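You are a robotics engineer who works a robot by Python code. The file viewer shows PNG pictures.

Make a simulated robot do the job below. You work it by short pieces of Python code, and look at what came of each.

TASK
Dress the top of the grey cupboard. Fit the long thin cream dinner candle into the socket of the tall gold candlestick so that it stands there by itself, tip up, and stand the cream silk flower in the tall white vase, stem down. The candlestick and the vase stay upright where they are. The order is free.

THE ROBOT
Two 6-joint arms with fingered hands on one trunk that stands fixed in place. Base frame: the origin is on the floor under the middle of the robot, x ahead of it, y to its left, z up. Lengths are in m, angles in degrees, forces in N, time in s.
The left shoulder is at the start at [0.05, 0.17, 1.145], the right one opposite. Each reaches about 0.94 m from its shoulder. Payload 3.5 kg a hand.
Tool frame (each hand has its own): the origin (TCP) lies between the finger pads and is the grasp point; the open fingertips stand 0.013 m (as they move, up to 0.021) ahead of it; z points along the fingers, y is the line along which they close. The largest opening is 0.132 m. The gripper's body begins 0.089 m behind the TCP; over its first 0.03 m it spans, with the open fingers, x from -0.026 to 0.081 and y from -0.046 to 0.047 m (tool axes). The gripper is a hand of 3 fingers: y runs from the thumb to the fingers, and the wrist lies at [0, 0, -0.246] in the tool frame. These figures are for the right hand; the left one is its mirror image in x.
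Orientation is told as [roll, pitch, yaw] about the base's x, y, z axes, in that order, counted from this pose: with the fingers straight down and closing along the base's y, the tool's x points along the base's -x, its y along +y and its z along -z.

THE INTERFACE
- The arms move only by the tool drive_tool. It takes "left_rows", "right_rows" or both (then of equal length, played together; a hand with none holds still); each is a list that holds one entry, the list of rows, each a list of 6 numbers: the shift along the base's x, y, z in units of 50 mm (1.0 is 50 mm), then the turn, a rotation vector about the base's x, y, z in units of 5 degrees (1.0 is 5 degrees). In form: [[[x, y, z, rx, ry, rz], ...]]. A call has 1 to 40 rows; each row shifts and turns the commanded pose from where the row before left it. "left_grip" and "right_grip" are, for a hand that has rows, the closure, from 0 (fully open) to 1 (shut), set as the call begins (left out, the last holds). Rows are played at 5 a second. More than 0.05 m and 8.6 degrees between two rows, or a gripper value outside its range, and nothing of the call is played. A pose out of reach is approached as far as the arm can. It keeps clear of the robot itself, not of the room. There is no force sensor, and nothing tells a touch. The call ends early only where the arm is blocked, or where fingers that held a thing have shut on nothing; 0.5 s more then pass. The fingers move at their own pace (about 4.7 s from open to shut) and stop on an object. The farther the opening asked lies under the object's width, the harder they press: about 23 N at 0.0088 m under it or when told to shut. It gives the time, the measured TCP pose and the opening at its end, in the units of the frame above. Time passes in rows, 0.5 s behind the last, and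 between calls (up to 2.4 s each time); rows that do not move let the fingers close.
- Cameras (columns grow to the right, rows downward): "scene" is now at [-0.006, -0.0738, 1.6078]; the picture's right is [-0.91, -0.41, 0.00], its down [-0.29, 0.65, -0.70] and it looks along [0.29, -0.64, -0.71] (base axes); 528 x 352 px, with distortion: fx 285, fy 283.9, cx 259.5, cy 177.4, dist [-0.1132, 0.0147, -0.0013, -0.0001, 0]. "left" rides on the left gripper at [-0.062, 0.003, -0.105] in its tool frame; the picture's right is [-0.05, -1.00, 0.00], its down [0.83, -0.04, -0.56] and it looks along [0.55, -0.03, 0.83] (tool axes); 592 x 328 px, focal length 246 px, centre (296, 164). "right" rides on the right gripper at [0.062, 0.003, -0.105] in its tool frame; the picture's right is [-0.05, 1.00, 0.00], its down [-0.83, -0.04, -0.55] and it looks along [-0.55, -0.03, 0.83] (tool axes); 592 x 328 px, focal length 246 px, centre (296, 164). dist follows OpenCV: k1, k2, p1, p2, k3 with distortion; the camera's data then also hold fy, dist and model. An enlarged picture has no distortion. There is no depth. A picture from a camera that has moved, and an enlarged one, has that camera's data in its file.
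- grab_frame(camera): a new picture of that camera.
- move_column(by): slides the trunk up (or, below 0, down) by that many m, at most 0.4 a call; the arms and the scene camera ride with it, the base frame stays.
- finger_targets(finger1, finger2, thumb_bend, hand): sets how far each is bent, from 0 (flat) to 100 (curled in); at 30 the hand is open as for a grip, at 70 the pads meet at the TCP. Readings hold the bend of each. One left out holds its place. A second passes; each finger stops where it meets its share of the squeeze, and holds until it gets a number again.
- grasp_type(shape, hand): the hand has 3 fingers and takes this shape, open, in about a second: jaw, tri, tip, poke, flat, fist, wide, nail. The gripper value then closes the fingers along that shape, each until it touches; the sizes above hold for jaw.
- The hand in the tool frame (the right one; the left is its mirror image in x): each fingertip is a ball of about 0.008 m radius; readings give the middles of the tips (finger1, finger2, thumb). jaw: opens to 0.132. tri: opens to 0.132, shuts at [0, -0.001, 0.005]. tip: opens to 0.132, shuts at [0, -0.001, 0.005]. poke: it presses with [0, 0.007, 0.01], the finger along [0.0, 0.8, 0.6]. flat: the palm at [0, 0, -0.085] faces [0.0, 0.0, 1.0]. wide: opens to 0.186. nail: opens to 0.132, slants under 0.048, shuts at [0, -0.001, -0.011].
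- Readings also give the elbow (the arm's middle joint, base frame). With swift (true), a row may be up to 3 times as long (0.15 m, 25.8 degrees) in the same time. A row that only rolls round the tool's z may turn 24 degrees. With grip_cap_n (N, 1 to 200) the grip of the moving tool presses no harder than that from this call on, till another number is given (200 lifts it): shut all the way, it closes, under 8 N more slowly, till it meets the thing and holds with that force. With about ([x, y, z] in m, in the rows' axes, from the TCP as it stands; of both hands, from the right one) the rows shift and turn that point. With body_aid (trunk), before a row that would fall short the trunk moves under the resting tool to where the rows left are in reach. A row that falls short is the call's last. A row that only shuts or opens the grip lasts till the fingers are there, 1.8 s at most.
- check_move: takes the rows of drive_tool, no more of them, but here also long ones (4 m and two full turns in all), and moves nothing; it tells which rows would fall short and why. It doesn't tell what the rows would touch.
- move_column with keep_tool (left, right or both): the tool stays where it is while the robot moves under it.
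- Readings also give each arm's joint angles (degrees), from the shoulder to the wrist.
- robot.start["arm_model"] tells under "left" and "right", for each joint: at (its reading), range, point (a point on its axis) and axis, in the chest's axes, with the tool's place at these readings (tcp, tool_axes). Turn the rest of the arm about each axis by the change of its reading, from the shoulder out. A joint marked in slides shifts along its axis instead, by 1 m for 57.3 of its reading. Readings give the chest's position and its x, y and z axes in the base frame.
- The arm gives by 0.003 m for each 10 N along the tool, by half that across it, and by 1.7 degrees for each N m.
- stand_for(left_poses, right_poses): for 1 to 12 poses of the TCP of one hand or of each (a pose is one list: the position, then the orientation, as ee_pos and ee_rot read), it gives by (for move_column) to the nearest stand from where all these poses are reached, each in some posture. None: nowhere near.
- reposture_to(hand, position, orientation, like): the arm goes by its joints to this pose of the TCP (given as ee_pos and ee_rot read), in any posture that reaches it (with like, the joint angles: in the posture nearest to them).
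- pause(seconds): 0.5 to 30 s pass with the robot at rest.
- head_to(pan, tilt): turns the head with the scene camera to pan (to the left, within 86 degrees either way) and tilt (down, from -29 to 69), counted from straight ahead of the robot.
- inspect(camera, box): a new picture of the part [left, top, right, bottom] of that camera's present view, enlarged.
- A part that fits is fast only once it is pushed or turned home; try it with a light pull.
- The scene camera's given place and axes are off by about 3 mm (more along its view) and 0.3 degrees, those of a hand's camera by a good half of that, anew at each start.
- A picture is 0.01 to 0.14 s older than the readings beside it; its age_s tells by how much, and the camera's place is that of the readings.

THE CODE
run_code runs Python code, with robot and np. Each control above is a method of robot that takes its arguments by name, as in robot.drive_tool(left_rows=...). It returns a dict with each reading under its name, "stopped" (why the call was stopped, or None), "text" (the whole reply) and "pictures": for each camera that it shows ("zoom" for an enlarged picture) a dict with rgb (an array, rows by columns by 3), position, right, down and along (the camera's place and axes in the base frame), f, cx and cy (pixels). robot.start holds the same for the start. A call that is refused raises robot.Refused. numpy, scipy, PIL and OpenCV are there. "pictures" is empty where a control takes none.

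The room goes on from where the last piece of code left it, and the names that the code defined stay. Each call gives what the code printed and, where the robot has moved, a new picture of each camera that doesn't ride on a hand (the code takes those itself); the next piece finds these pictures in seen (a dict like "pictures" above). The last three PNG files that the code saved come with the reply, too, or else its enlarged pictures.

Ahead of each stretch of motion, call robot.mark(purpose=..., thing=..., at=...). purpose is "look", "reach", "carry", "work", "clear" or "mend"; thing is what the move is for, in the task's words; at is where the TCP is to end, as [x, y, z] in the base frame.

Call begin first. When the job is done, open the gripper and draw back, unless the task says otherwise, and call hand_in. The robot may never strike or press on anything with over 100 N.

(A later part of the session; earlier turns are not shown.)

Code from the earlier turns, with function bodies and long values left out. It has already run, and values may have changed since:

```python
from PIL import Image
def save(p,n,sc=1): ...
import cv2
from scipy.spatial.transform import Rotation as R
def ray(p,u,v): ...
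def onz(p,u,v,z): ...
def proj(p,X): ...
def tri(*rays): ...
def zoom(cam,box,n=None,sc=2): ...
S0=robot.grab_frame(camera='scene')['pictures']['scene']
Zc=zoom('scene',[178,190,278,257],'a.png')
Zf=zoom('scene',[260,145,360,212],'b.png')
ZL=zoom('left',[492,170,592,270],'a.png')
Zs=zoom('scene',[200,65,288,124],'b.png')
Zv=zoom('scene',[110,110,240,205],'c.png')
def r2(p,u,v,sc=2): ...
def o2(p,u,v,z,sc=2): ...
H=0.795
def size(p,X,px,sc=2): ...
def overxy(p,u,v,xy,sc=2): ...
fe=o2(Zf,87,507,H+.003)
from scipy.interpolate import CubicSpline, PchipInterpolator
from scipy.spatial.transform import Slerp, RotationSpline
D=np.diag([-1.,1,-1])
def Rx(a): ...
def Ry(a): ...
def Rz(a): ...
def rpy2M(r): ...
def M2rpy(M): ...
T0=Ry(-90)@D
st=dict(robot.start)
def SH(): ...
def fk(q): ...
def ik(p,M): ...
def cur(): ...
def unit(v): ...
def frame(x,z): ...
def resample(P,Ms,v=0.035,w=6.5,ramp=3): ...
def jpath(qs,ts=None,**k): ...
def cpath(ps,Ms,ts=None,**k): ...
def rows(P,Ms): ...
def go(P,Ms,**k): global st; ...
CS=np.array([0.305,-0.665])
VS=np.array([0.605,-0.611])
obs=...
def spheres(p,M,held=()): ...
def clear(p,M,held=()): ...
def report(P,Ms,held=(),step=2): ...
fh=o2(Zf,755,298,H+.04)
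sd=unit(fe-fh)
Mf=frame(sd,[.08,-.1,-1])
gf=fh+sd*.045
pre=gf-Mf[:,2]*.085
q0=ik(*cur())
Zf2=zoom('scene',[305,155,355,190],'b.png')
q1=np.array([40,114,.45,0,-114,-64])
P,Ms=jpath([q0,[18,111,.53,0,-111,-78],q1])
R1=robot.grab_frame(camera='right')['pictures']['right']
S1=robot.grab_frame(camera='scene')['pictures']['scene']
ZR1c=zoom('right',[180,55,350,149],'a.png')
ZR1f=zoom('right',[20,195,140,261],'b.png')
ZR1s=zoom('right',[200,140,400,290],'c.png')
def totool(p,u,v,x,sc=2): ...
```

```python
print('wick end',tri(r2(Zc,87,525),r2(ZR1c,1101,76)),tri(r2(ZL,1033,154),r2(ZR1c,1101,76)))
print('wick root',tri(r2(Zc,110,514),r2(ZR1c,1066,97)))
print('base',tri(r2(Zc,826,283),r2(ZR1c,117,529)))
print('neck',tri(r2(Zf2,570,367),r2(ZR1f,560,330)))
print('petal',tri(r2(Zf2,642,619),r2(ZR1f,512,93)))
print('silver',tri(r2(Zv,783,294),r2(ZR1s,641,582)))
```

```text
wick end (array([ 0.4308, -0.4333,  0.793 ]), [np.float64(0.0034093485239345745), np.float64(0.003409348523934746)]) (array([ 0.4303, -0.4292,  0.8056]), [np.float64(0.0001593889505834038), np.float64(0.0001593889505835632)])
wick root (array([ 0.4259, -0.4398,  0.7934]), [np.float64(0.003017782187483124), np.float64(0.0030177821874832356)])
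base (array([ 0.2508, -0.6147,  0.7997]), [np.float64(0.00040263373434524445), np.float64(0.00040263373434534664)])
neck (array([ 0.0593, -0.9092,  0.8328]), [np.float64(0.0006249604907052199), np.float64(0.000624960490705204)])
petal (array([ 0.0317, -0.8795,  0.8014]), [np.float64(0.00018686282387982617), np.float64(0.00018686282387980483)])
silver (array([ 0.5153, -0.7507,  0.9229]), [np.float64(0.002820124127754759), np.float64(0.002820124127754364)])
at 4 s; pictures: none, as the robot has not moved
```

```python
P,Ms=jpath([ik(*cur()),[62,114,.432,0,-113,-54],[82,109,.48,-2,-103,-42],ik(pre,Mf)])
report(P,Ms)
assert min(clear(p,M)[1] for p,M in zip(P,Ms))>.07
go(P,Ms)
R2=robot.grab_frame(camera='right')['pictures']['right'];save(R2,'r.png',2)
S2=zoom('scene',[240,100,390,200],'s.png')
```

```text
0 [ 0.365 -0.434  1.082] [ -0.   0. -66.] [  39.93  114.09    0.45   -0.05 -114.23  -63.95] ('pole', np.float64(0.167))
2 [ 0.344 -0.448  1.08 ] [ -0.   0. -71.] [  43.39  114.09    0.44   -0.03 -114.19  -62.58] ('pole', np.float64(0.149))
4 [ 0.298 -0.48   1.076] [  0.  -0. -82.] [  51.29  114.07    0.44   -0.01 -113.88  -59.19] ('pole', np.float64(0.114))
6 [ 0.248 -0.515  1.074] [  0.  -1. -95.] [  59.99  114.02    0.43   -0.   -113.2   -55.03] ('pole', np.float64(0.091))
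8 [ 0.199 -0.55   1.072] [   1.   -2. -108.] [  68.35  113.49    0.44   -0.34 -111.62  -50.68] ('pole', np.float64(0.077))
10 [ 0.148 -0.594  1.067] [   2.   -3. -120.] [  76.26  111.84    0.45   -1.25 -108.24  -46.26] ('pole', np.float64(0.086))
12 [ 0.107 -0.648  1.055] [   3.   -5. -131.] [  82.1   108.86    0.48   -2.01 -102.76  -41.86] ('pole', np.float64(0.119))
14 [ 0.097 -0.711  1.029] [   5.   -7. -136.] [ 83.97 104.14   0.53  -2.15 -96.12 -39.13] ('pole', np.float64(0.115))
16 [ 0.093 -0.77   0.993] [   6.   -7. -138.] [ 84.88  99.21   0.57  -2.22 -90.07 -37.55] ('pole', np.float64(0.124))
18 [ 0.093 -0.824  0.949] [   7.   -8. -139.] [ 85.32  94.38   0.61  -2.26 -84.32 -36.51] ('pole', np.float64(0.139))
20 [ 0.095 -0.855  0.918] [   7.   -8. -140.] [ 85.41  91.43   0.64  -2.26 -80.84 -36.06] ('pole', np.float64(0.141))
21 [ 0.095 -0.861  0.912] [   7.   -8. -140.] [ 85.41  90.85   0.65  -2.26 -80.15 -35.99] ('orange', np.float64(0.14))
stopped None t 9.4 [0.0942, -0.8591, 0.9111] [7.3, -8.2, -139.7] w 0.0427 [[0.0119, 0.0289, 0.005], [-0.012, 0.0299, 0.0046], [0.0003, -0.0309, 0.0035]] [85.5, 90.8, 0.0, 12.8, -2.4, -80.1, -36.1] [0.0003, -0.0014, 1.1451]
 err [-0.7753  1.5522 -1.0129] [-0.0133  0.1139  0.0536]
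at 9 s; pictures: scene, r.png, s.png
```

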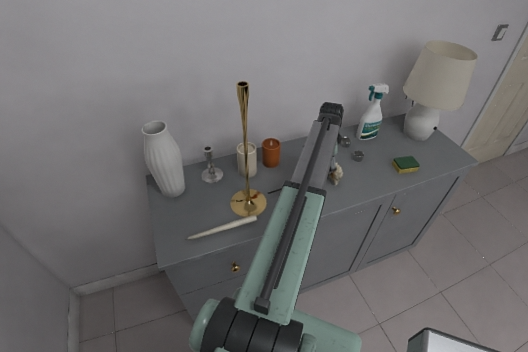

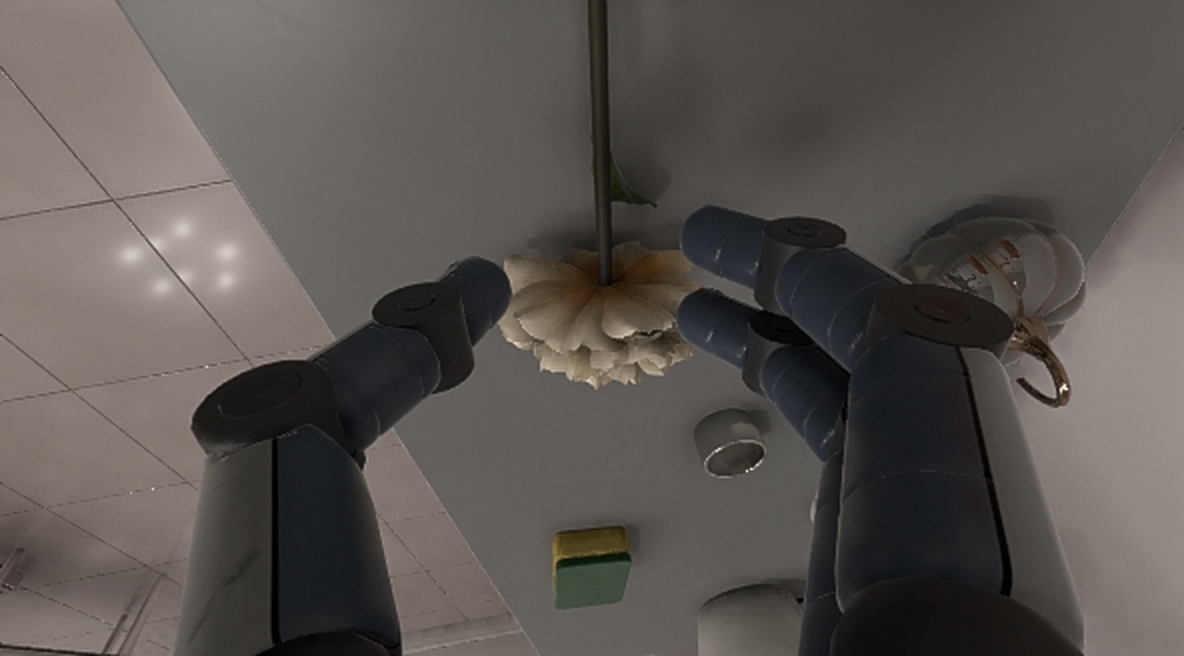

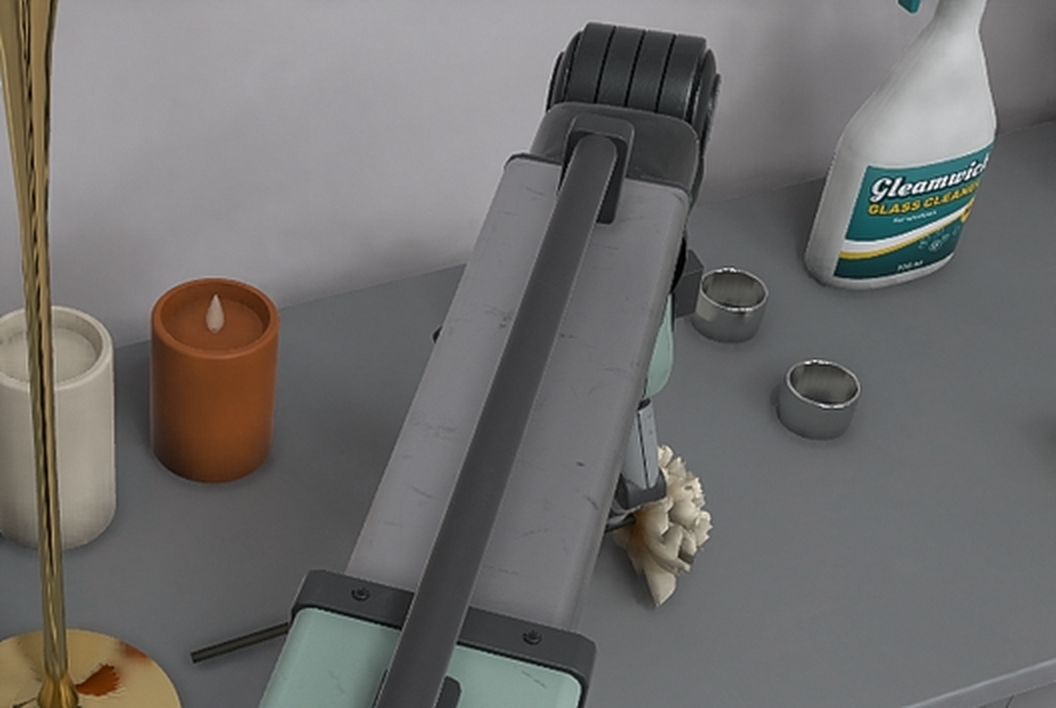

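```python
ZR2=zoom('right',[200,60,400,170],'a.png')
nk,e=tri(r2(Zf2,570,367),r2(ZR1f,560,330),r2(R2,605,282));print(nk,e)
print(tri(r2(ZR1f,560,330),r2(R2,605,282)),tri(r2(Zf2,570,367),r2(R2,605,282)))
def plane(p,a,b,sc=2):
    o,d1=r2(p,*a,sc);_,d2=r2(p,*b,sc);return o,unit(np.cross(d1,d2))
def hit(rr,pl):
    o,d=rr;return o+d*((pl[0]-o)@pl[1])/(d@pl[1])
pl=plane(R2,(598,0),(605,282))
e1=hit(r2(Zf,87,507),pl);n1=hit(r2(Zf,755,298),pl);print(e1,n1,np.linalg.norm(e1-n1))
t,M=cur()
for X in (nk,e1,n1,tri(r2(Zf2,382,374),r2(R2,657,205))[0]): print(X,M.T@(X-t))
```

```text
[ 0.0607 -0.9066  0.8335] [np.float64(0.0018824342553519263), np.float64(0.0014541693858454042), np.float64(0.0027748990363406557)]
(array([ 0.065 , -0.9009,  0.8391]), [np.float64(0.000862028253761123), np.float64(0.0008620282537610048)]) (array([ 0.0602, -0.908 ,  0.8307]), [np.float64(0.002107968382247602), np.float64(0.0021079683822476094)])
[ 0.26   -0.7443  0.7898] [ 0.0591 -0.908   0.8326] 0.26259515438444325
[ 0.0607 -0.9066  0.8335] [-0.0446  0.0037  0.0859]
[ 0.26   -0.7443  0.7898] [0.2159 0.0079 0.0932]
[ 0.0591 -0.908   0.8326] [-0.0466  0.0036  0.0872]
[ 0.0961 -0.9124  0.8107] [-0.0184  0.0283  0.1085]
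at 9 s; pictures: a.png
```

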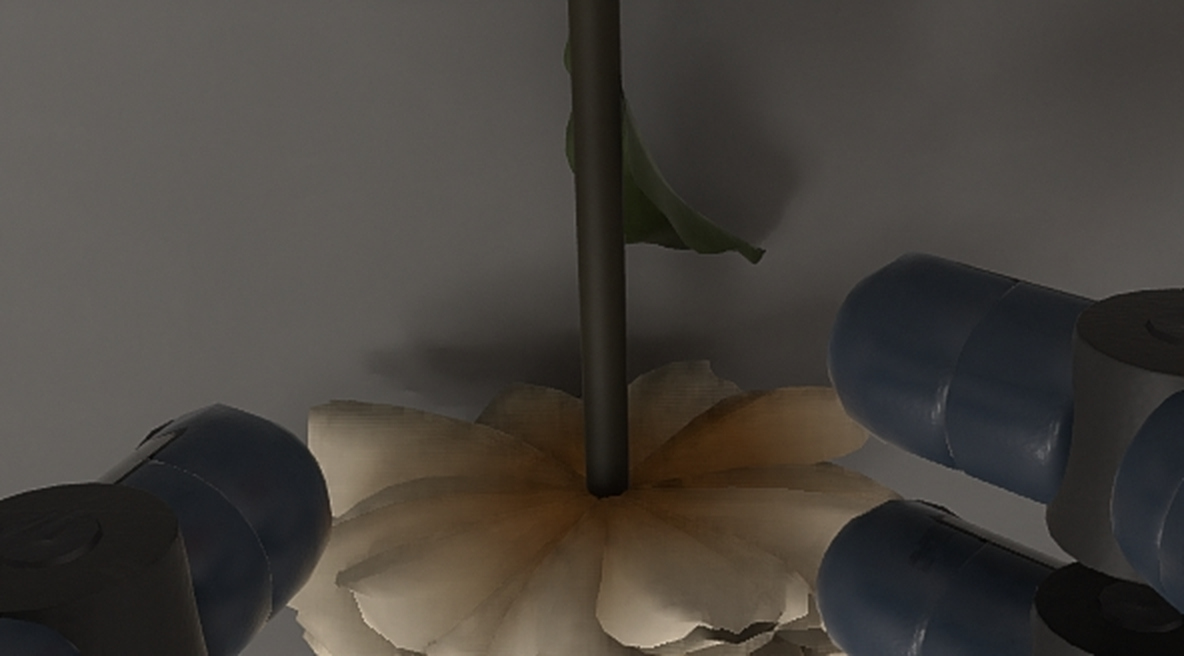

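```python
def line(d,rv=(0,0,0),**k):
    t,M=cur();return cpath([t,t+np.array(d)],[M,R.from_rotvec(rv,degrees=True).as_matrix()@M],**k)
T2=cur()
go(*line(T2[1]@[-.007,.002,.056],v=.02,ramp=1))
T3=cur()
ZR3=zoom('right',[200,60,400,170],'a.png')
R3=robot.grab_frame(camera='right')['pictures']['right'];save(R3,'r.png',2)
```

```text
stopped None t 10.7 [0.09, -0.8789, 0.8595] [7.2, -8.2, -139.7] w 0.0427 [[0.0119, 0.0289, 0.005], [-0.012, 0.0299, 0.0046], [0.0003, -0.0309, 0.0035]] [86.0, 86.3, 0.0, 14.0, -2.3, -75.6, -36.4] [0.0003, -0.0014, 1.1451]
 err [ 1.2133 -3.2782  2.1283] [ 0.0755  0.064  -0.0143]
at 11 s; pictures: scene, a.png, r.png
```

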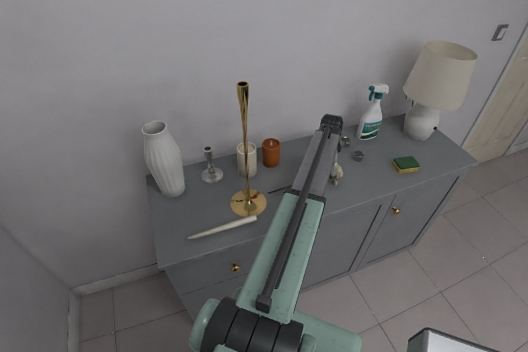

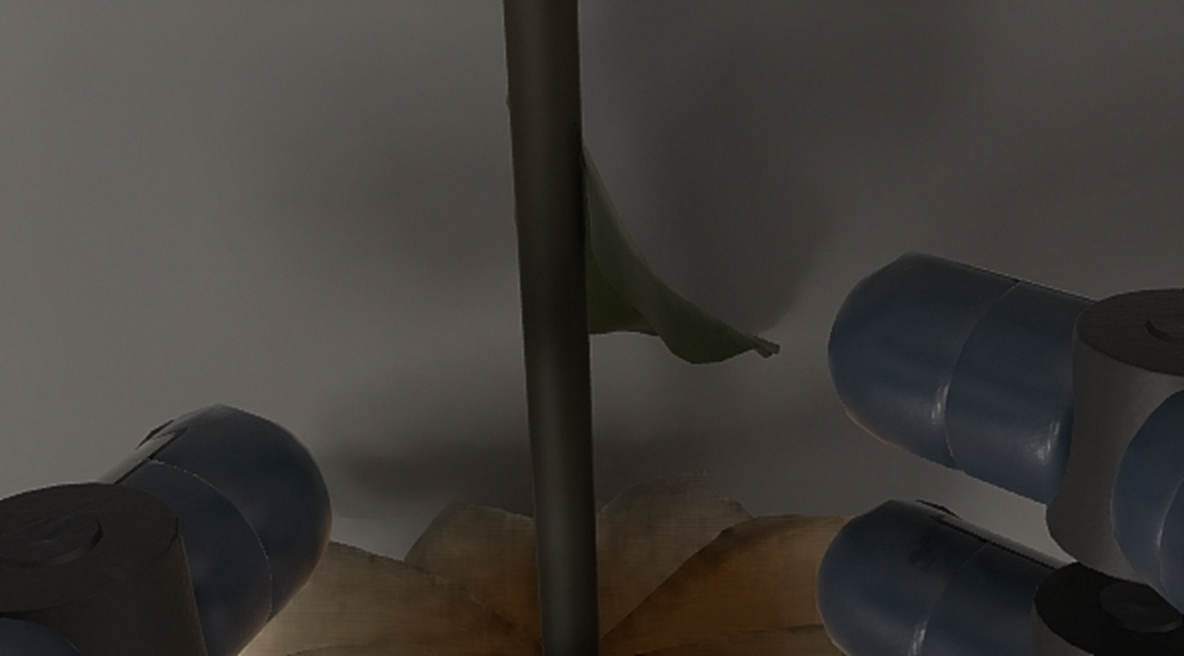

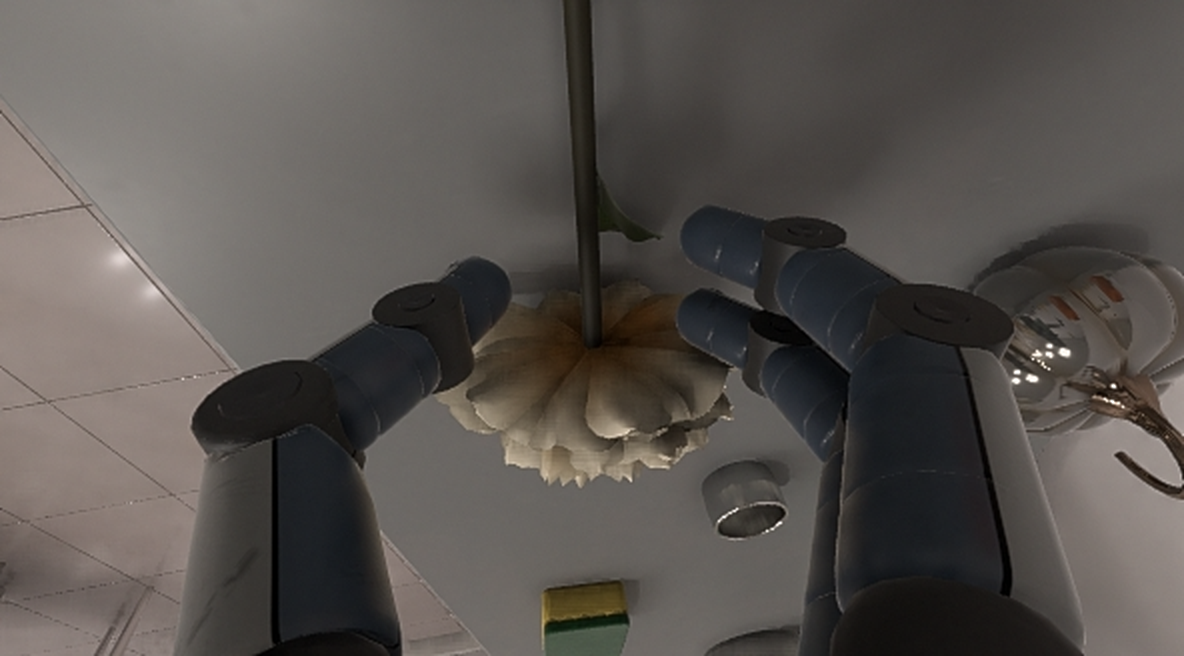

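```python
for p,T in ((R2,T2),(R3,T3)): print(T[1].T@(p['position']-T[0]),T[1].T@p['right'],T[1].T@p['down'],T[1].T@p['along'])
t,M=cur()
for X,e in (tri(r2(R2,605,282),r2(R3,592,342)),tri(r2(ZR1f,560,330),r2(R3,592,342)),tri(r2(Zf2,570,367),r2(R3,592,342)),tri(r2(Zf2,570,367),r2(R3,592,342),r2(R2,605,282),r2(ZR1f,560,330)),tri(r2(ZR2,762,256),r2(ZR3,777,350))):
    print(X,np.round(e,4),M.T@(X-t))
# fingertips projected
im=cv2.resize(ZR3['rgb'],None,fx=2,fy=2,interpolation=cv2.INTER_CUBIC);im=np.clip(im*1.8,0,255).astype('uint8')
for f in st['right_fingertips']:
    X=t+M@f;uv=proj(ZR3,X)*2;rad=.008/((X-ZR3['position'])@ZR3['along'])*ZR3['f']*2
    cv2.circle(im,tuple(uv.astype(int)),int(rad),(0,255,0),1)
Image.fromarray(im).save('a.png')
def toolz(p,u,v,z,T=None,sc=2):
    t,M=T or cur();o,d=r2(p,u,v,sc);o=M.T@(o-t);d=M.T@d;return o+d*(z-o[2])/d[2]
for z in (.025,.03,.035):
    print(z,toolz(ZR3,521,300,z),toolz(ZR3,589,300,z),toolz(ZR2,575,170,z+.056,T2),toolz(ZR2,624,170,z+.056,T2))
```

```text
[ 0.0617  0.0036 -0.1045] [-0.0528  0.9986  0.0009] [-0.8303 -0.0434 -0.5557] [-0.5548 -0.0301  0.8314]
[ 0.0633  0.0018 -0.1057] [-0.0523  0.9987  0.    ] [-0.8302 -0.0434 -0.5558] [-0.5549 -0.0291  0.8314]
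[ 0.0663 -0.8997  0.8403] [0.0006 0.0006] [-0.0284 -0.0024  0.0234]
[ 0.0654 -0.8993  0.8399] [0.0005 0.0005] [-0.0289 -0.0033  0.0237]
[ 0.0595 -0.9064  0.8324] [0.0017 0.0017] [-0.0367 -0.0028  0.0326]
[ 0.061  -0.9055  0.8338] [0.0024 0.0017 0.0023 0.0018] [-0.0353 -0.0024  0.031 ]
[ 0.0937 -0.9198  0.795 ] [0.0001 0.0001] [-0.0142  0.0249  0.0709]
0.025 [ 0.0123 -0.0054  0.025 ] [0.0119 0.001  0.025 ] [0.0062 0.0013 0.081 ] [0.0059 0.0075 0.081 ]
0.03 [ 0.0103 -0.0057  0.03  ] [0.01  0.001 0.03 ] [0.0047 0.0013 0.086 ] [0.0044 0.0076 0.086 ]
0.035 [ 0.0084 -0.0059  0.035 ] [0.008  0.0009 0.035 ] [0.0032 0.0012 0.091 ] [0.0028 0.0077 0.091 ]
at 11 s; pictures: a.png
```

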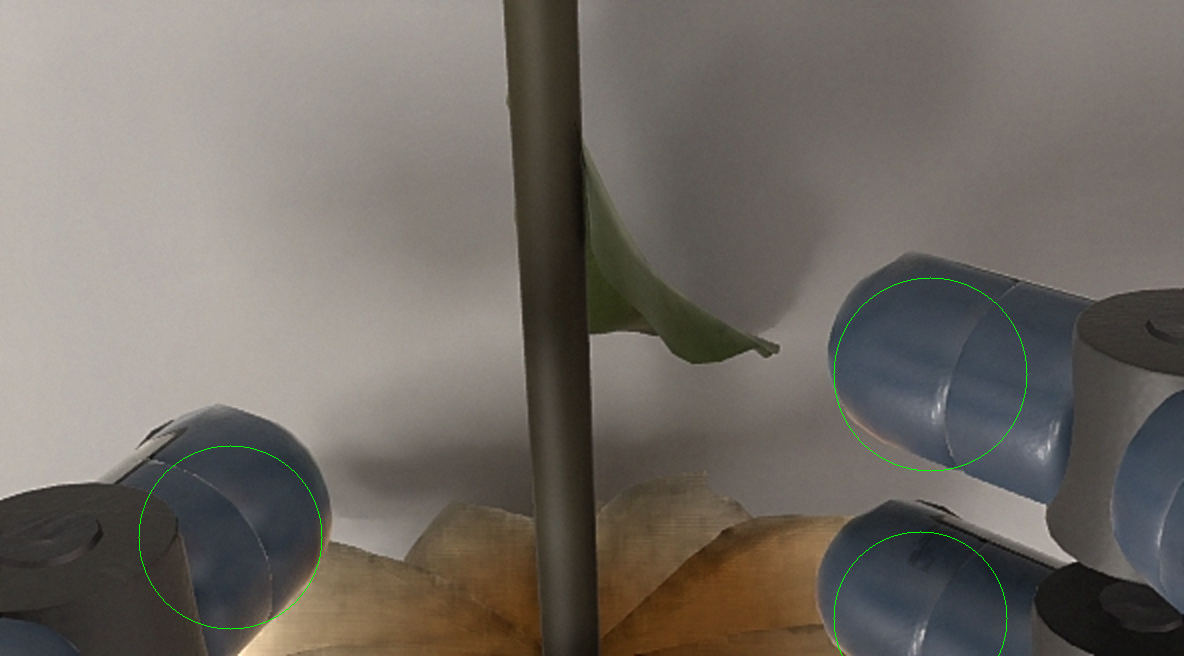

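```python
from scipy.optimize import least_squares
print('cam shift',T2[1].T@(R3['position']-R2['position']),'ee shift',T2[1].T@(T3[0]-T2[0]))
Zsp=zoom('scene',[340,130,430,190],'a.png')
ZR3b=zoom('right',[240,220,420,320],'b.png')
print(S0['position'],S1['position'],Zsp['position'],S0['along'],S1['along'],Zsp['along'])
```

```text
cam shift [-0.0068  0.0039  0.0532] ee shift [-0.0085  0.0055  0.0545]
[-0.006  -0.0738  1.6078] [-0.0065 -0.0743  1.6078] [-0.0069 -0.0751  1.6077] [ 0.289  -0.6398 -0.7122] [ 0.2892 -0.6396 -0.7123] [ 0.2894 -0.6392 -0.7125]
at 11 s; pictures: a.png, b.png
```

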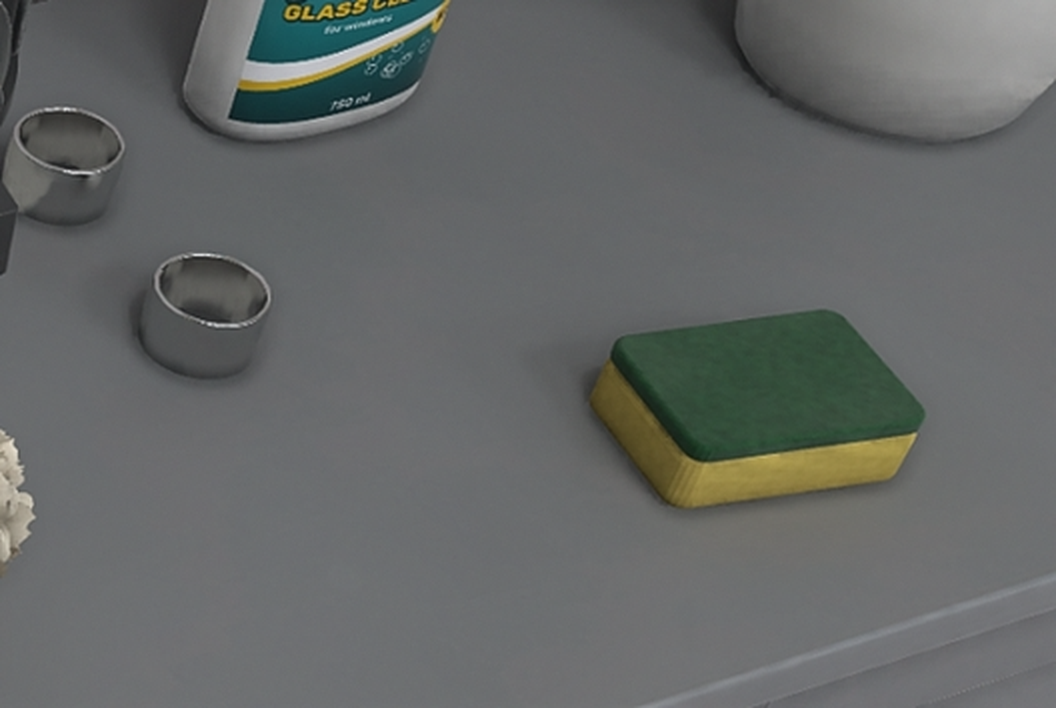

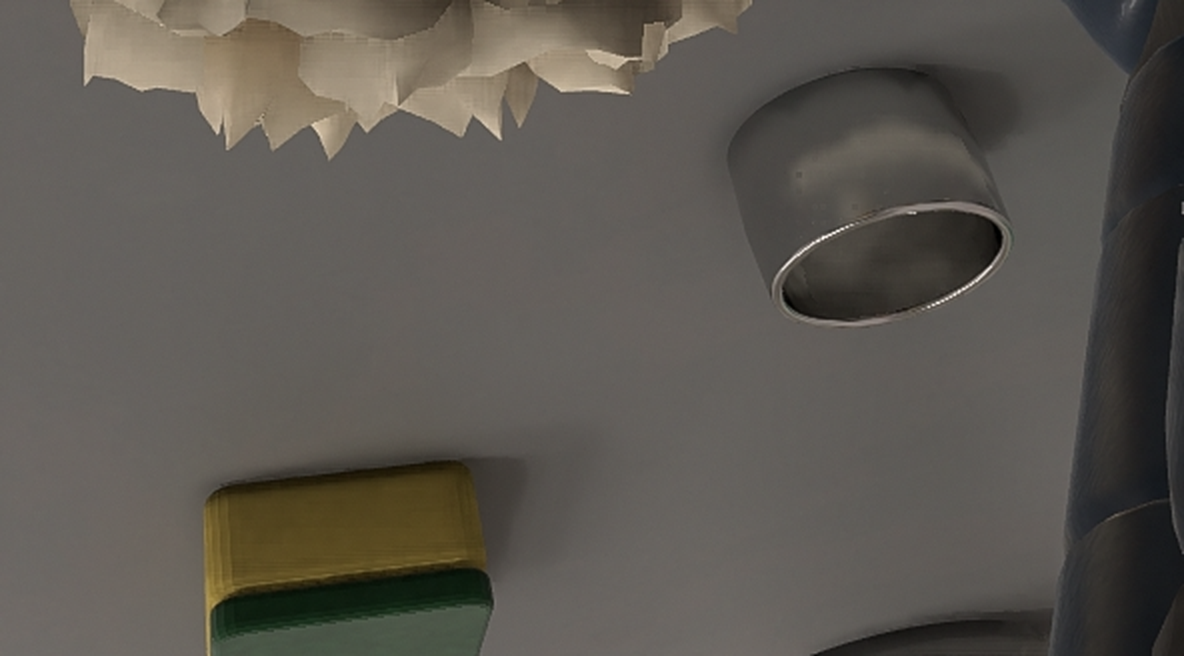

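```python
# observation: (point, camera kind, stop id, picture, u, v, scale, sigma in rad)
OB=[]
def ob(n,k,sid,p,u,v,sc=2,sg=.001): OB.append((n,k,sid,p,u/sc,v/sc,sg))
ob('we','s','s0',Zc,87,525);ob('we','l','l0',ZL,1033,154);ob('we','r','r1',ZR1c,1101,76)
ob('wr','s','s0',Zc,110,514);ob('wr','l','l0',ZL,1048,171);ob('wr','r','r1',ZR1c,1066,97)
ob('cb','s','s0',Zc,826,283);ob('cb','r','r1',ZR1c,119,529,sg=.002)
ob('nk','s','s0',Zf2,570,367);ob('nk','r','r1',ZR1f,560,330,sg=.002);ob('nk','r','r2',ZR2,607,486,sg=.003);ob('nk','r','r3',R3,592,342,sg=.004)
ob('pet','s','s0',Zf2,642,619);ob('pet','r','r1',ZR1f,512,93,sg=.003)
ob('sil','s','s0',Zv,783,294);ob('sil','r','r1',ZR1s,641,582)
ob('k1','s','s0',S0,706,804,3,.003);ob('k1','l','l0',ZL,597,211,sg=.003);ob('k1','r','r1',R1,490,76,sg=.004)
ob('k2','s','s0',S0,901,739,3,.003);ob('k2','l','l0',ZL,752,482,sg=.003);ob('k2','r','r1',R1,283,184,sg=.004)
ob('tea','s','s3',Zsp,212,290);ob('tea','r','r3',ZR3b,892,265,sg=.002);ob('tea','r','r2',R2,734,459,sg=.003);ob('tea','r','r1',R1,111,526,sg=.003)
def corr(p,c,dp=0):
    A=np.column_stack([p['right'],p['down'],p['along']]);B=A@R.from_rotvec(c[3:]).as_matrix()
    q=dict(p);q['position']=p['position']+A@c[:3]+dp;q['right'],q['down'],q['along']=B.T;return q
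def bundle(extra=None):
    names=sorted({o[0] for o in OB});sids=sorted({o[2] for o in OB})
    X0=[tri(*[ray(o[3],o[4],o[5]) for o in OB if o[0]==n])[0] for n in names]
    sg={'s':np.array([.003,.003,.006,.005,.005,.005]),'r':np.array([.0017,.0017,.003,.003,.003,.003])};sg['l']=sg['r']
    def un(x):
        C={k:x[6*i:6*i+6]*sg[k] for i,k in enumerate('srl')}
        dp={s:x[18+3*i:21+3*i]*.0007 for i,s in enumerate(sids)}
        return C,dp,dict(zip(names,x[18+3*len(sids):].reshape(-1,3)))
    def res(x):
        C,dp,X=un(x);r=list(x[:18+3*len(sids)])
        for n,k,s,p,u,v,g in OB: r+=list((proj(corr(p,C[k],dp[s]),X[n])-[u,v])/p['f']/g)
        if extra: r+=list(extra(X))
        return np.array(r)
    so=least_squares(res,np.r_[np.zeros(18+3*len(sids)),np.ravel(X0)],x_scale='jac')
    C,dp,X=un(so.x);sd_=np.sqrt(np.diag(np.linalg.inv(so.jac.T@so.jac)))[18+3*len(sids):].reshape(-1,3)
    print('chi2',2*so.cost,'dof',len(so.fun)-len(so.x));print(C)
    for n,s_ in zip(names,sd_): print(n,X[n],s_)
    print([(o[0],o[2],r.round(1)) for o,r in zip(OB,so.fun[18+3*len(sids):][:2*len(OB)].reshape(-1,2)) if abs(r).max()>1.5])
    return C,dp,X
C,dp,X=bundle()
print(M.T@(X['nk']-t), M.T@(X['nk']-R3['position']-dp['r3'])+[.062,.003,-.105])
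```

```text
chi2 9.486647644624219 dof 25
{'s': array([-0.0017, -0.0013,  0.0019,  0.0014, -0.0043,  0.0016]), 'r': array([-0.0005,  0.0004,  0.0012, -0.0008, -0.0015, -0.0016]), 'l': array([ 0.    ,  0.    ,  0.0002, -0.0005,  0.0007, -0.0001])}
cb [ 0.2539 -0.6077  0.8125] [0.0014 0.0022 0.0036]
k1 [ 0.2741 -0.4696  0.6615] [0.002  0.0023 0.0045]
k2 [ 0.0917 -0.6516  0.6592] [0.0027 0.0036 0.0053]
nk [ 0.0658 -0.8987  0.842 ] [0.0017 0.0022 0.0031]
pet [ 0.0387 -0.8696  0.8113] [0.002  0.0035 0.0037]
sil [ 0.5101 -0.7379  0.9348] [0.0036 0.0061 0.0053]
tea [-0.0087 -1.0804  0.8256] [0.0026 0.0044 0.0034]
we [ 0.4296 -0.4309  0.8048] [0.0014 0.0016 0.0029]
wr [ 0.4242 -0.4371  0.8071] [0.0014 0.0016 0.0029]
[]
[-0.0284 -0.0033  0.0215] [-0.0294 -0.0021  0.0222]
at 11 s; pictures: none, as the robot has not moved
```

```python
H=0.80
go(*line(M@[.006,-.002,.020],v=.012,ramp=1),right_grip=0.76)
def grip(c,n=1,**k):
    t,M=cur();return go(np.array([t]*(n+1)),np.array([M]*(n+1)),right_grip=c,**k)
R4=robot.grab_frame(camera='right')['pictures']['right'];T4=cur()
ZR4=zoom('right',[170,70,430,214],'a.png')
```

```text
stopped None t 11.7 [0.092, -0.8743, 0.8387] [7.3, -8.2, -139.7] w 0.0329 [[0.0115, 0.0238, 0.0048], [-0.0124, 0.0236, 0.0046], [0.0006, -0.0244, 0.0043]] [85.7, 84.5, 0.0, 13.9, -2.4, -73.8, -36.0] [0.0003, -0.0014, 1.1451]
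 err [-0.6814  3.011  -0.0567] [-0.0755 -0.064   0.0143]
at 12 s; pictures: scene, a.png
```

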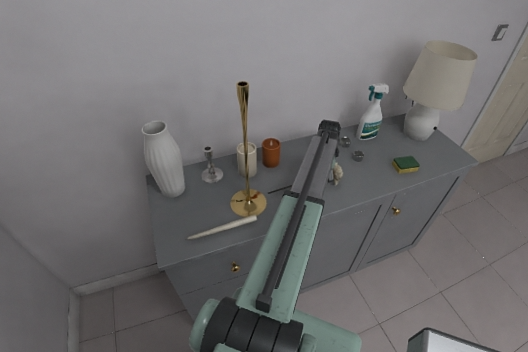

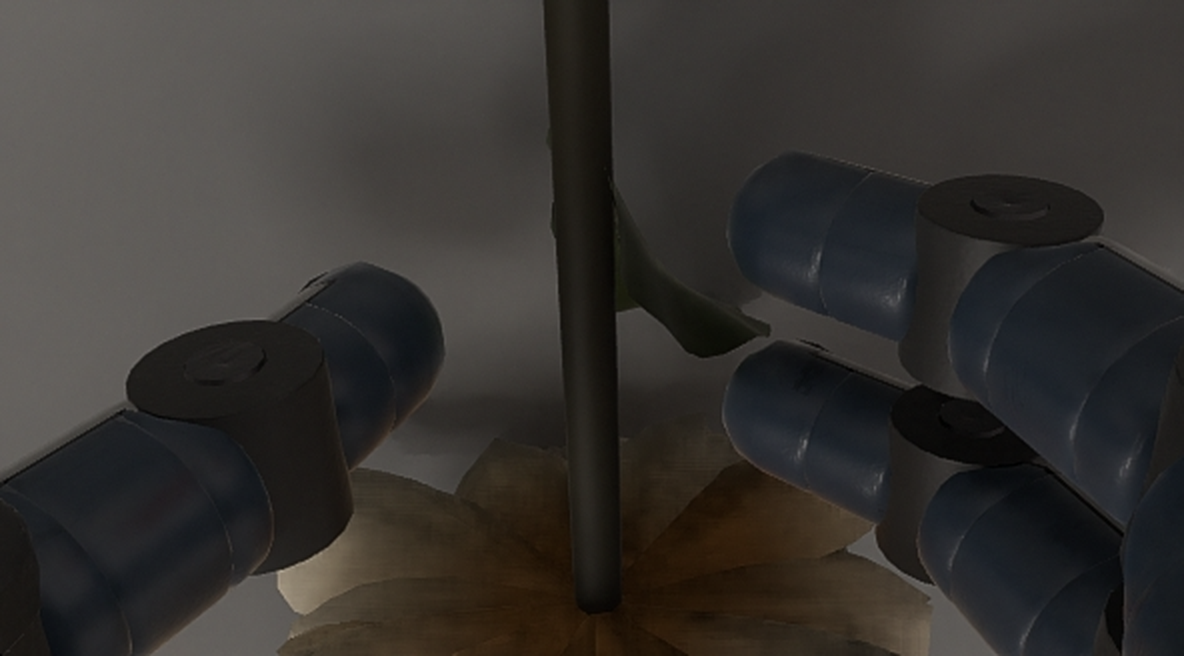

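```python
ob('nk','r','r4',ZR4,597,597,sg=.004)
C,dp,X=bundle();t,M=cur()
print(M.T@(X['nk']-t), M.T@(X['nk']-R4['position']-dp['r4'])+[.062,.003,-.105])
grip(1.0,grip_cap_n=15)
ZR5=zoom('right',[170,70,430,214],'a.png')
R5=robot.grab_frame(camera='right')['pictures']['right'];save(R5,'r.png',2)
```

```text
chi2 9.656478924420899 dof 27
{'s': array([-0.0016, -0.0013,  0.0021,  0.0014, -0.0043,  0.0015]), 'r': array([-0.0006,  0.0004,  0.0012, -0.001 , -0.0015, -0.0016]), 'l': array([ 0.0001,  0.    ,  0.0002, -0.0006,  0.0008, -0.0001])}
cb [ 0.2539 -0.6077  0.8127] [0.0014 0.0022 0.0036]
k1 [ 0.274  -0.4697  0.6615] [0.002  0.0023 0.0045]
k2 [ 0.0916 -0.6517  0.6593] [0.0027 0.0036 0.0052]
nk [ 0.0659 -0.8986  0.8423] [0.0017 0.0021 0.0029]
pet [ 0.0387 -0.8696  0.8115] [0.002  0.0034 0.0036]
sil [ 0.5099 -0.7377  0.935 ] [0.0035 0.006  0.0052]
tea [-0.0086 -1.0802  0.8258] [0.0026 0.0043 0.0033]
we [ 0.4295 -0.431   0.8049] [0.0014 0.0016 0.0029]
wr [ 0.4242 -0.4372  0.8072] [0.0014 0.0016 0.0029]
[]
[-0.0358  0.0014  0.0017] [-0.0356 -0.      0.002 ]
stopped None t 14.1 [0.092, -0.8743, 0.8389] [7.3, -8.1, -139.7] w 0.0071 [[0.0123, 0.0128, 0.0036], [-0.0122, 0.0023, 0.0033], [0.0, -0.0095, 0.0023]] [85.7, 84.6, 0.0, 13.9, -2.3, -73.9, -36.1] [0.0003, -0.0013, 1.1451]
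 err [0.  0.  0.2] [ 0.0647 -0.0763 -0.    ]
at 14 s; pictures: scene, a.png, r.png
```

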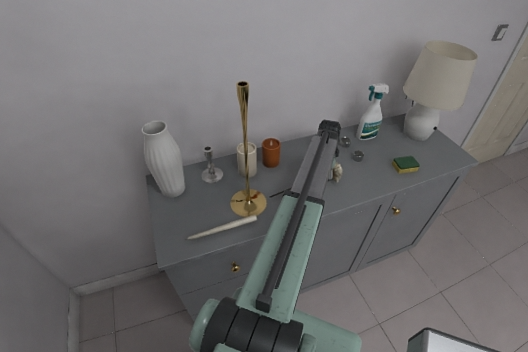

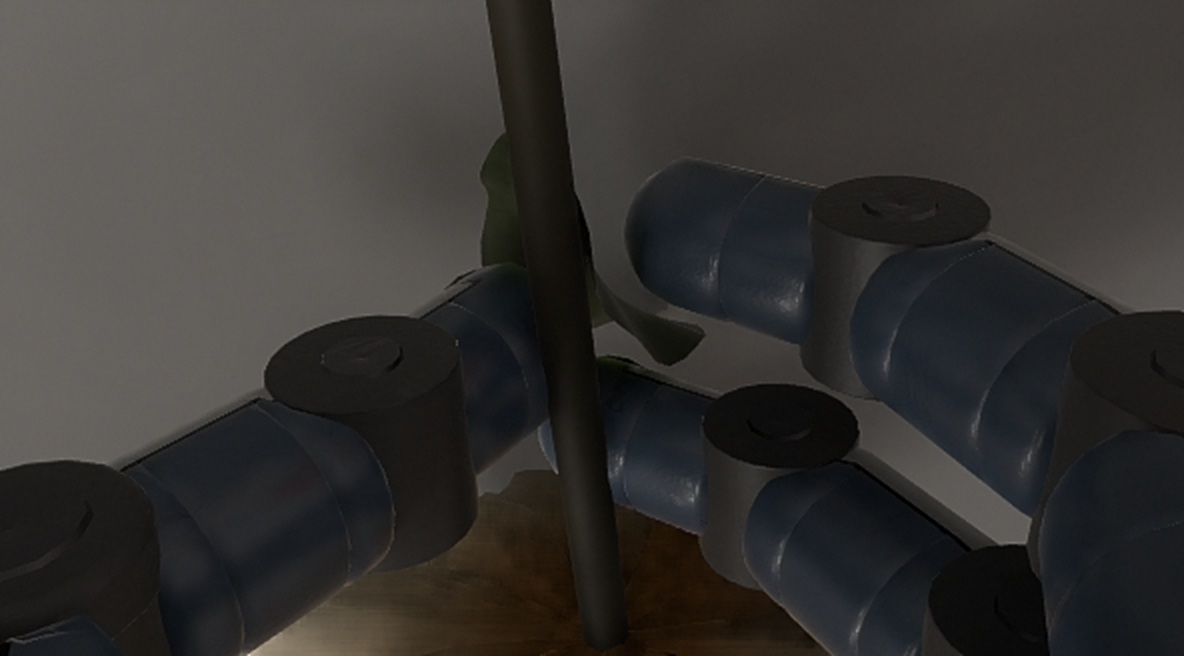

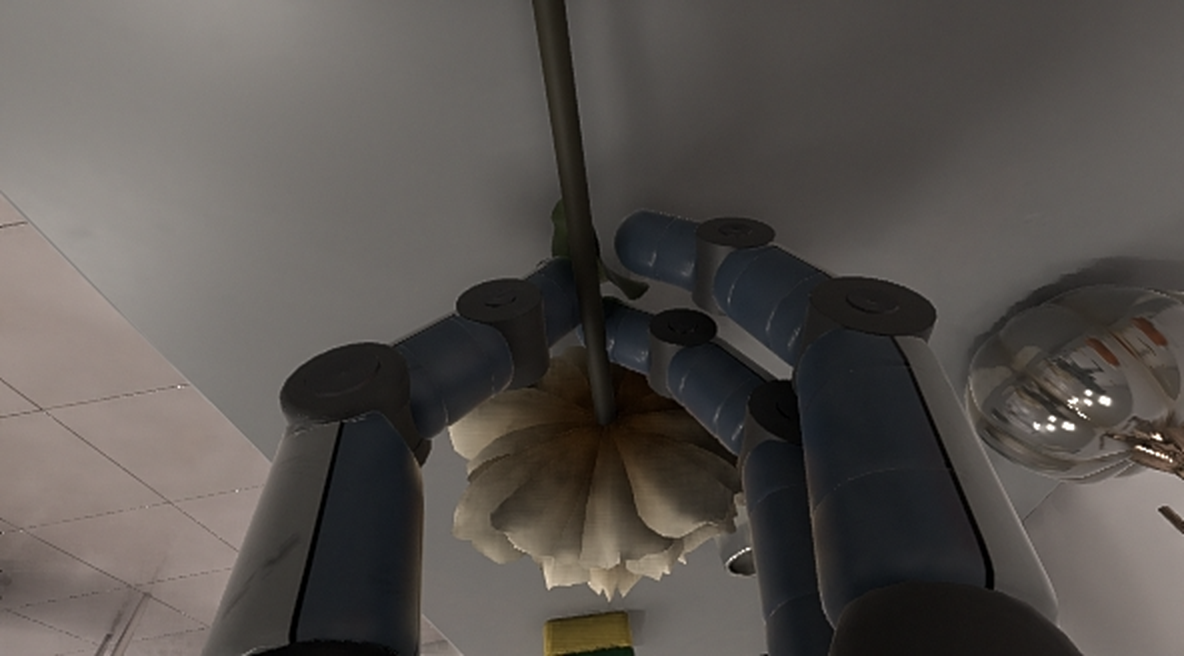

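```python
print(st['text'])
def bright(p,n,g=2.2,sc=2):
    q=dict(p);q['rgb']=np.clip(p['rgb']*g,0,255).astype('uint8');save(q,n,sc)
Z=zoom('right',[240,90,370,180]);bright(Z,'a.png',2.6)
S5=zoom('scene',[260,145,360,212],'b.png')
```

```text
time_s: 14.1
left_ee_pos: [0.6826, 0.1703, 1.1053]
left_ee_rot: [0.2, 0.0, 0.0]
left_width: 0.1321
left_shape: jaw
left_bend: [30.0, 30.0, 30.0]
left_fingertips: [[-0.0119, 0.0746, 0.0051], [0.0122, 0.0743, 0.0051], [0.0002, -0.0747, 0.0039]]
left_joint angles: [0.0, 108.1, 0.0, 14.1, 0.0, -108.1, 90.0]
left_elbow: [0.5858, 0.1694, 1.3238]
right_ee_pos: [0.092, -0.8743, 0.8389]
right_ee_rot: [7.3, -8.1, -139.7]
right_width: 0.0071
right_shape: jaw
right_bend: [67.0, 73.0, 68.0]
right_fingertips: [[0.0123, 0.0128, 0.0036], [-0.0122, 0.0023, 0.0033], [0.0, -0.0095, 0.0023]]
right_joint angles: [85.7, 84.6, 0.0, 13.9, -2.3, -73.9, -36.1]
right_elbow: [0.0915, -0.7301, 1.0892]
right joints allow a turn about the tool's z of: [200.0, -130.0]
trunk travel left (down, up): [-0.63, 0.08]
chest position: [0.0003, -0.0013, 1.1451]
chest axes: [[1.0, 0.0, 0.0002], [0.0, 1.0, 0.0007], [-0.0002, -0.0007, 1.0]]
head pan, tilt: [-65.7, 45.4]
at 14 s; pictures: a.png, b.png
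```

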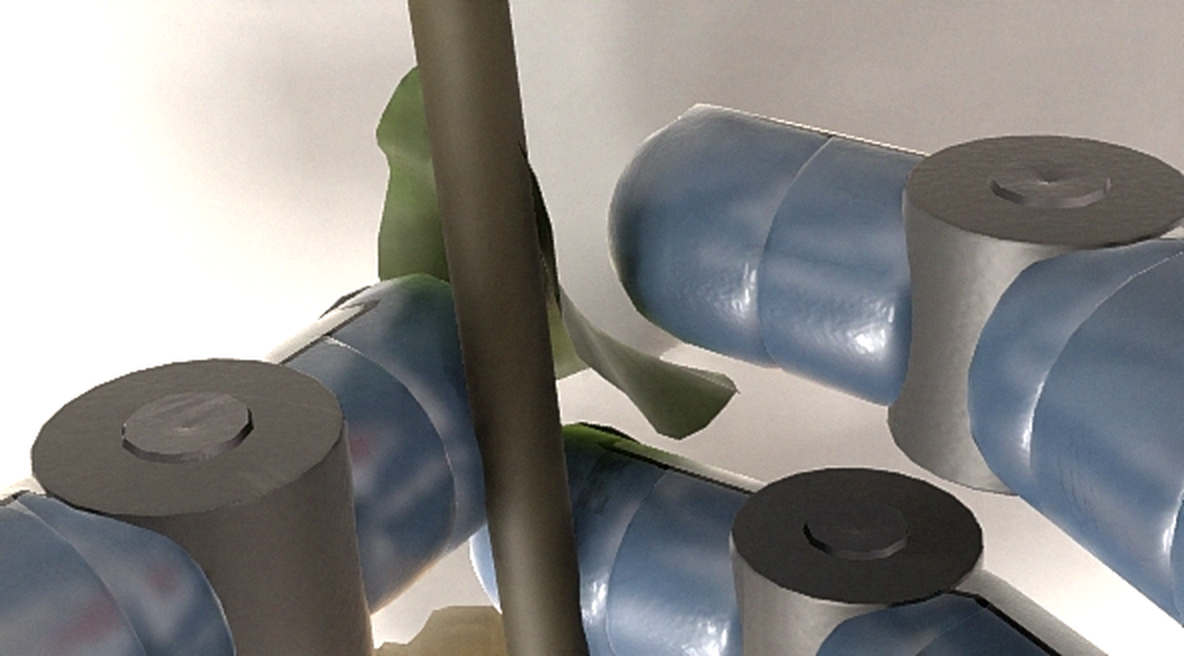

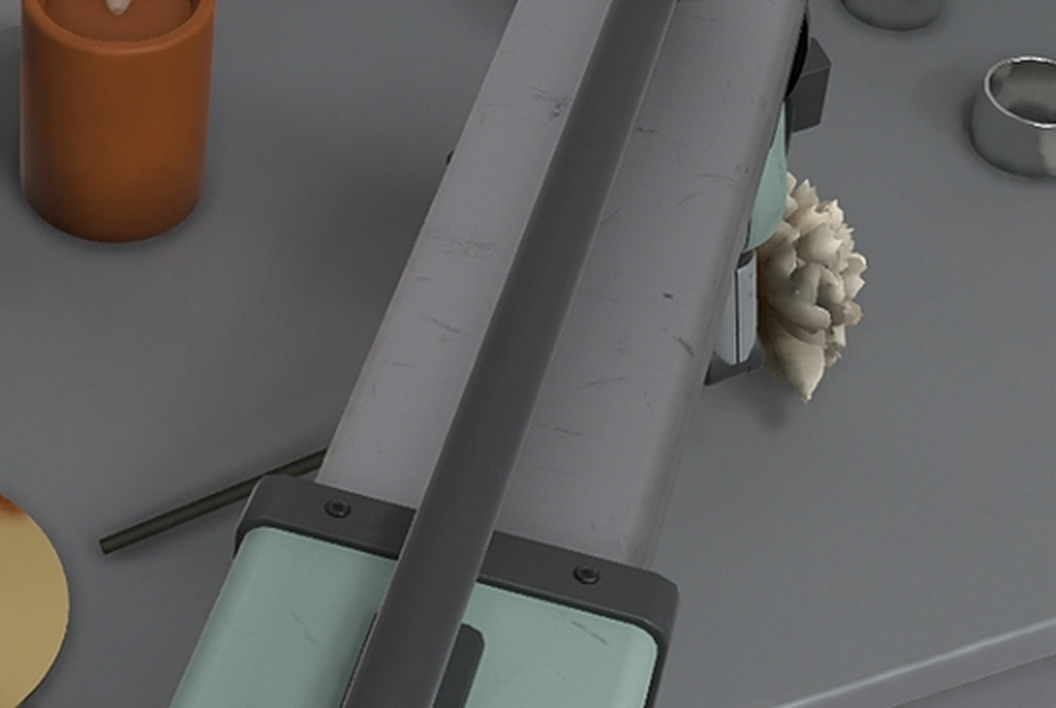

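```python
robot.mark(purpose='carry',thing='cream silk flower',at=[0.60,-0.60,1.12])
go(*line([-.005,.008,.06],v=.015,ramp=2))
R6=robot.grab_frame(camera='right')['pictures']['right'];bright(R6,'r.png',1.5)
S6=zoom('scene',[250,135,370,215],'b.png')
```

```text
stopped None t 16.1 [0.0869, -0.8658, 0.8989] [7.3, -8.2, -139.7] w 0.0053 [[0.0118, 0.0118, 0.0038], [-0.0122, 0.0023, 0.0033], [0.0004, -0.0092, 0.0031]] [86.1, 89.7, 0.0, 13.2, -2.3, -78.9, -36.7] [0.0003, -0.0014, 1.1451]
 err [-0.1  0.5  0. ] [-0.0647  0.0763  0.    ]
at 16 s; pictures: scene, r.png, b.png
```

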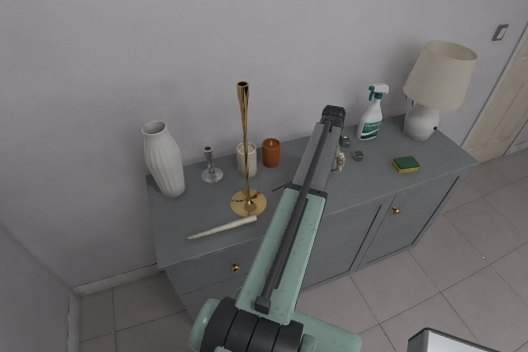

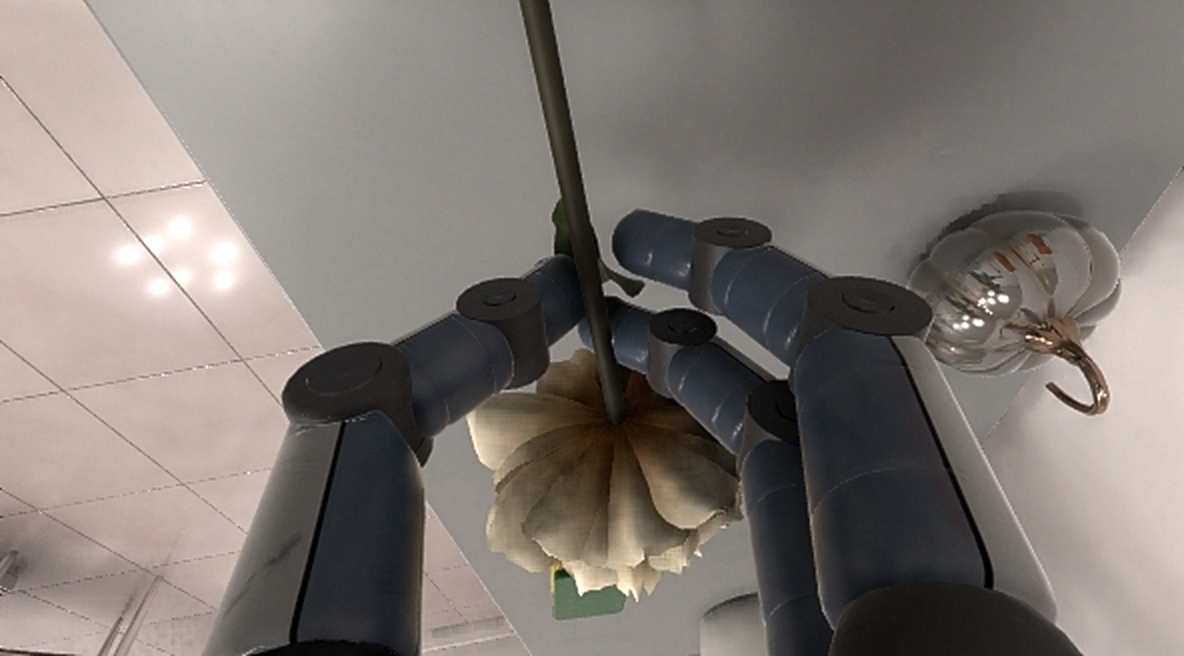

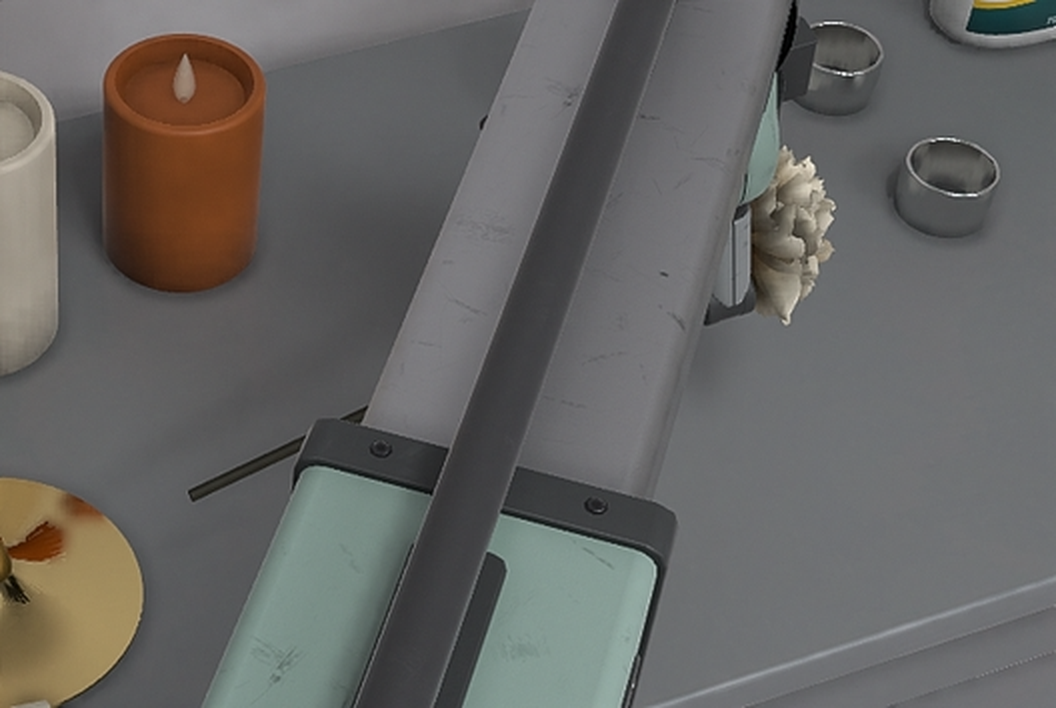

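```python
cs_=lambda p:corr(p,C['s']);cr_=lambda p:corr(p,C['r'])
t,M=cur()
pl=plane(cr_(R6),(534,0),(616,418))
e=hit(r2(cs_(S6),191,496),pl);eT=M.T@(e-t);print('end',e,eT)
e0=o2(cs_(Zf),87,507,H+.003);LS=np.linalg.norm(e0-X['nk']);print('stem length',LS,e0)
m_=hit(r2(cs_(S6),365,413),pl);print(M.T@(m_-t))
for z in (-.012,-.008,-.004):
    n_=toolz(cr_(R6),616,416,z);print(n_,np.linalg.norm(n_-eT))
def circ(p,pts,z,sc=2):
    Q=np.array([o2(p,u,v,z,sc)[:2] for u,v in pts]);A=np.c_[2*Q,np.ones(len(Q))];s=np.linalg.lstsq(A,(Q**2).sum(1),rcond=None)[0]
    r=np.sqrt(s[2]+s[:2]@s[:2]);return s[:2],r,np.abs(np.linalg.norm(Q-s[:2],axis=1)-r).max()
print('vase foot',circ(cs_(Zv),[(453,620),(480,640),(520,647),(560,640),(595,618),(617,585)],H+.002))
for z in (1.07,1.08,1.09,1.10): print('rim',z,circ(cs_(Zv),[(294,155),(320,112),(360,93),(410,86),(460,97),(483,125),(460,165),(410,187),(350,192),(310,180)],z))
print('stick foot',circ(cs_(Zc),[(562,140),(585,70),(640,20),(870,25),(915,70),(934,130),(915,195),(870,240),(700,274),(630,247),(580,197)],H+.002))
for z in (1.26,1.27,1.28): print('socket',z,circ(cs_(Zs),[(445,236),(470,208),(519,199),(568,207),(593,233),(568,261),(519,270),(470,262)],z))
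```

```text
end [ 0.237  -0.707   0.8539] [ 0.2214 -0.0256  0.0104]
stem length 0.259554189772388 [ 0.263  -0.7345  0.803 ]
[ 0.1418 -0.0158  0.0053]
[-0.0272  0.0058 -0.012 ] 0.25151229901360145
[-0.031   0.0059 -0.008 ] 0.25501394083717116
[-0.0349  0.006  -0.004 ] 0.25858764124090755
vase foot (array([ 0.6052, -0.6067]), np.float64(0.04475824482235246), np.float64(0.000647117436327671))
rim 1.07 (array([ 0.6279, -0.6266]), np.float64(0.041436207363943156), np.float64(0.0011332318863411309))
rim 1.08 (array([ 0.6162, -0.6164]), np.float64(0.040664992916586415), np.float64(0.0011121400717532468))
rim 1.09 (array([ 0.6044, -0.6061]), np.float64(0.03989377846922423), np.float64(0.0010910482571606372))
rim 1.1 (array([ 0.5927, -0.5958]), np.float64(0.03912256402186903), np.float64(0.0010699564425756466))
stick foot (array([ 0.311 , -0.6648]), np.float64(0.06575766242353721), np.float64(0.0004036711667097098))
socket 1.26 (array([ 0.3198, -0.6807]), np.float64(0.01654782794540591), np.float64(0.0002970834678557785))
socket 1.27 (array([ 0.3105, -0.6632]), np.float64(0.016071336862431795), np.float64(0.0002885290144360106))
socket 1.28 (array([ 0.3012, -0.6458]), np.float64(0.015594845779463419), np.float64(0.0002799745610104539))
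at 16 s; pictures: none, as the robot has not moved
```

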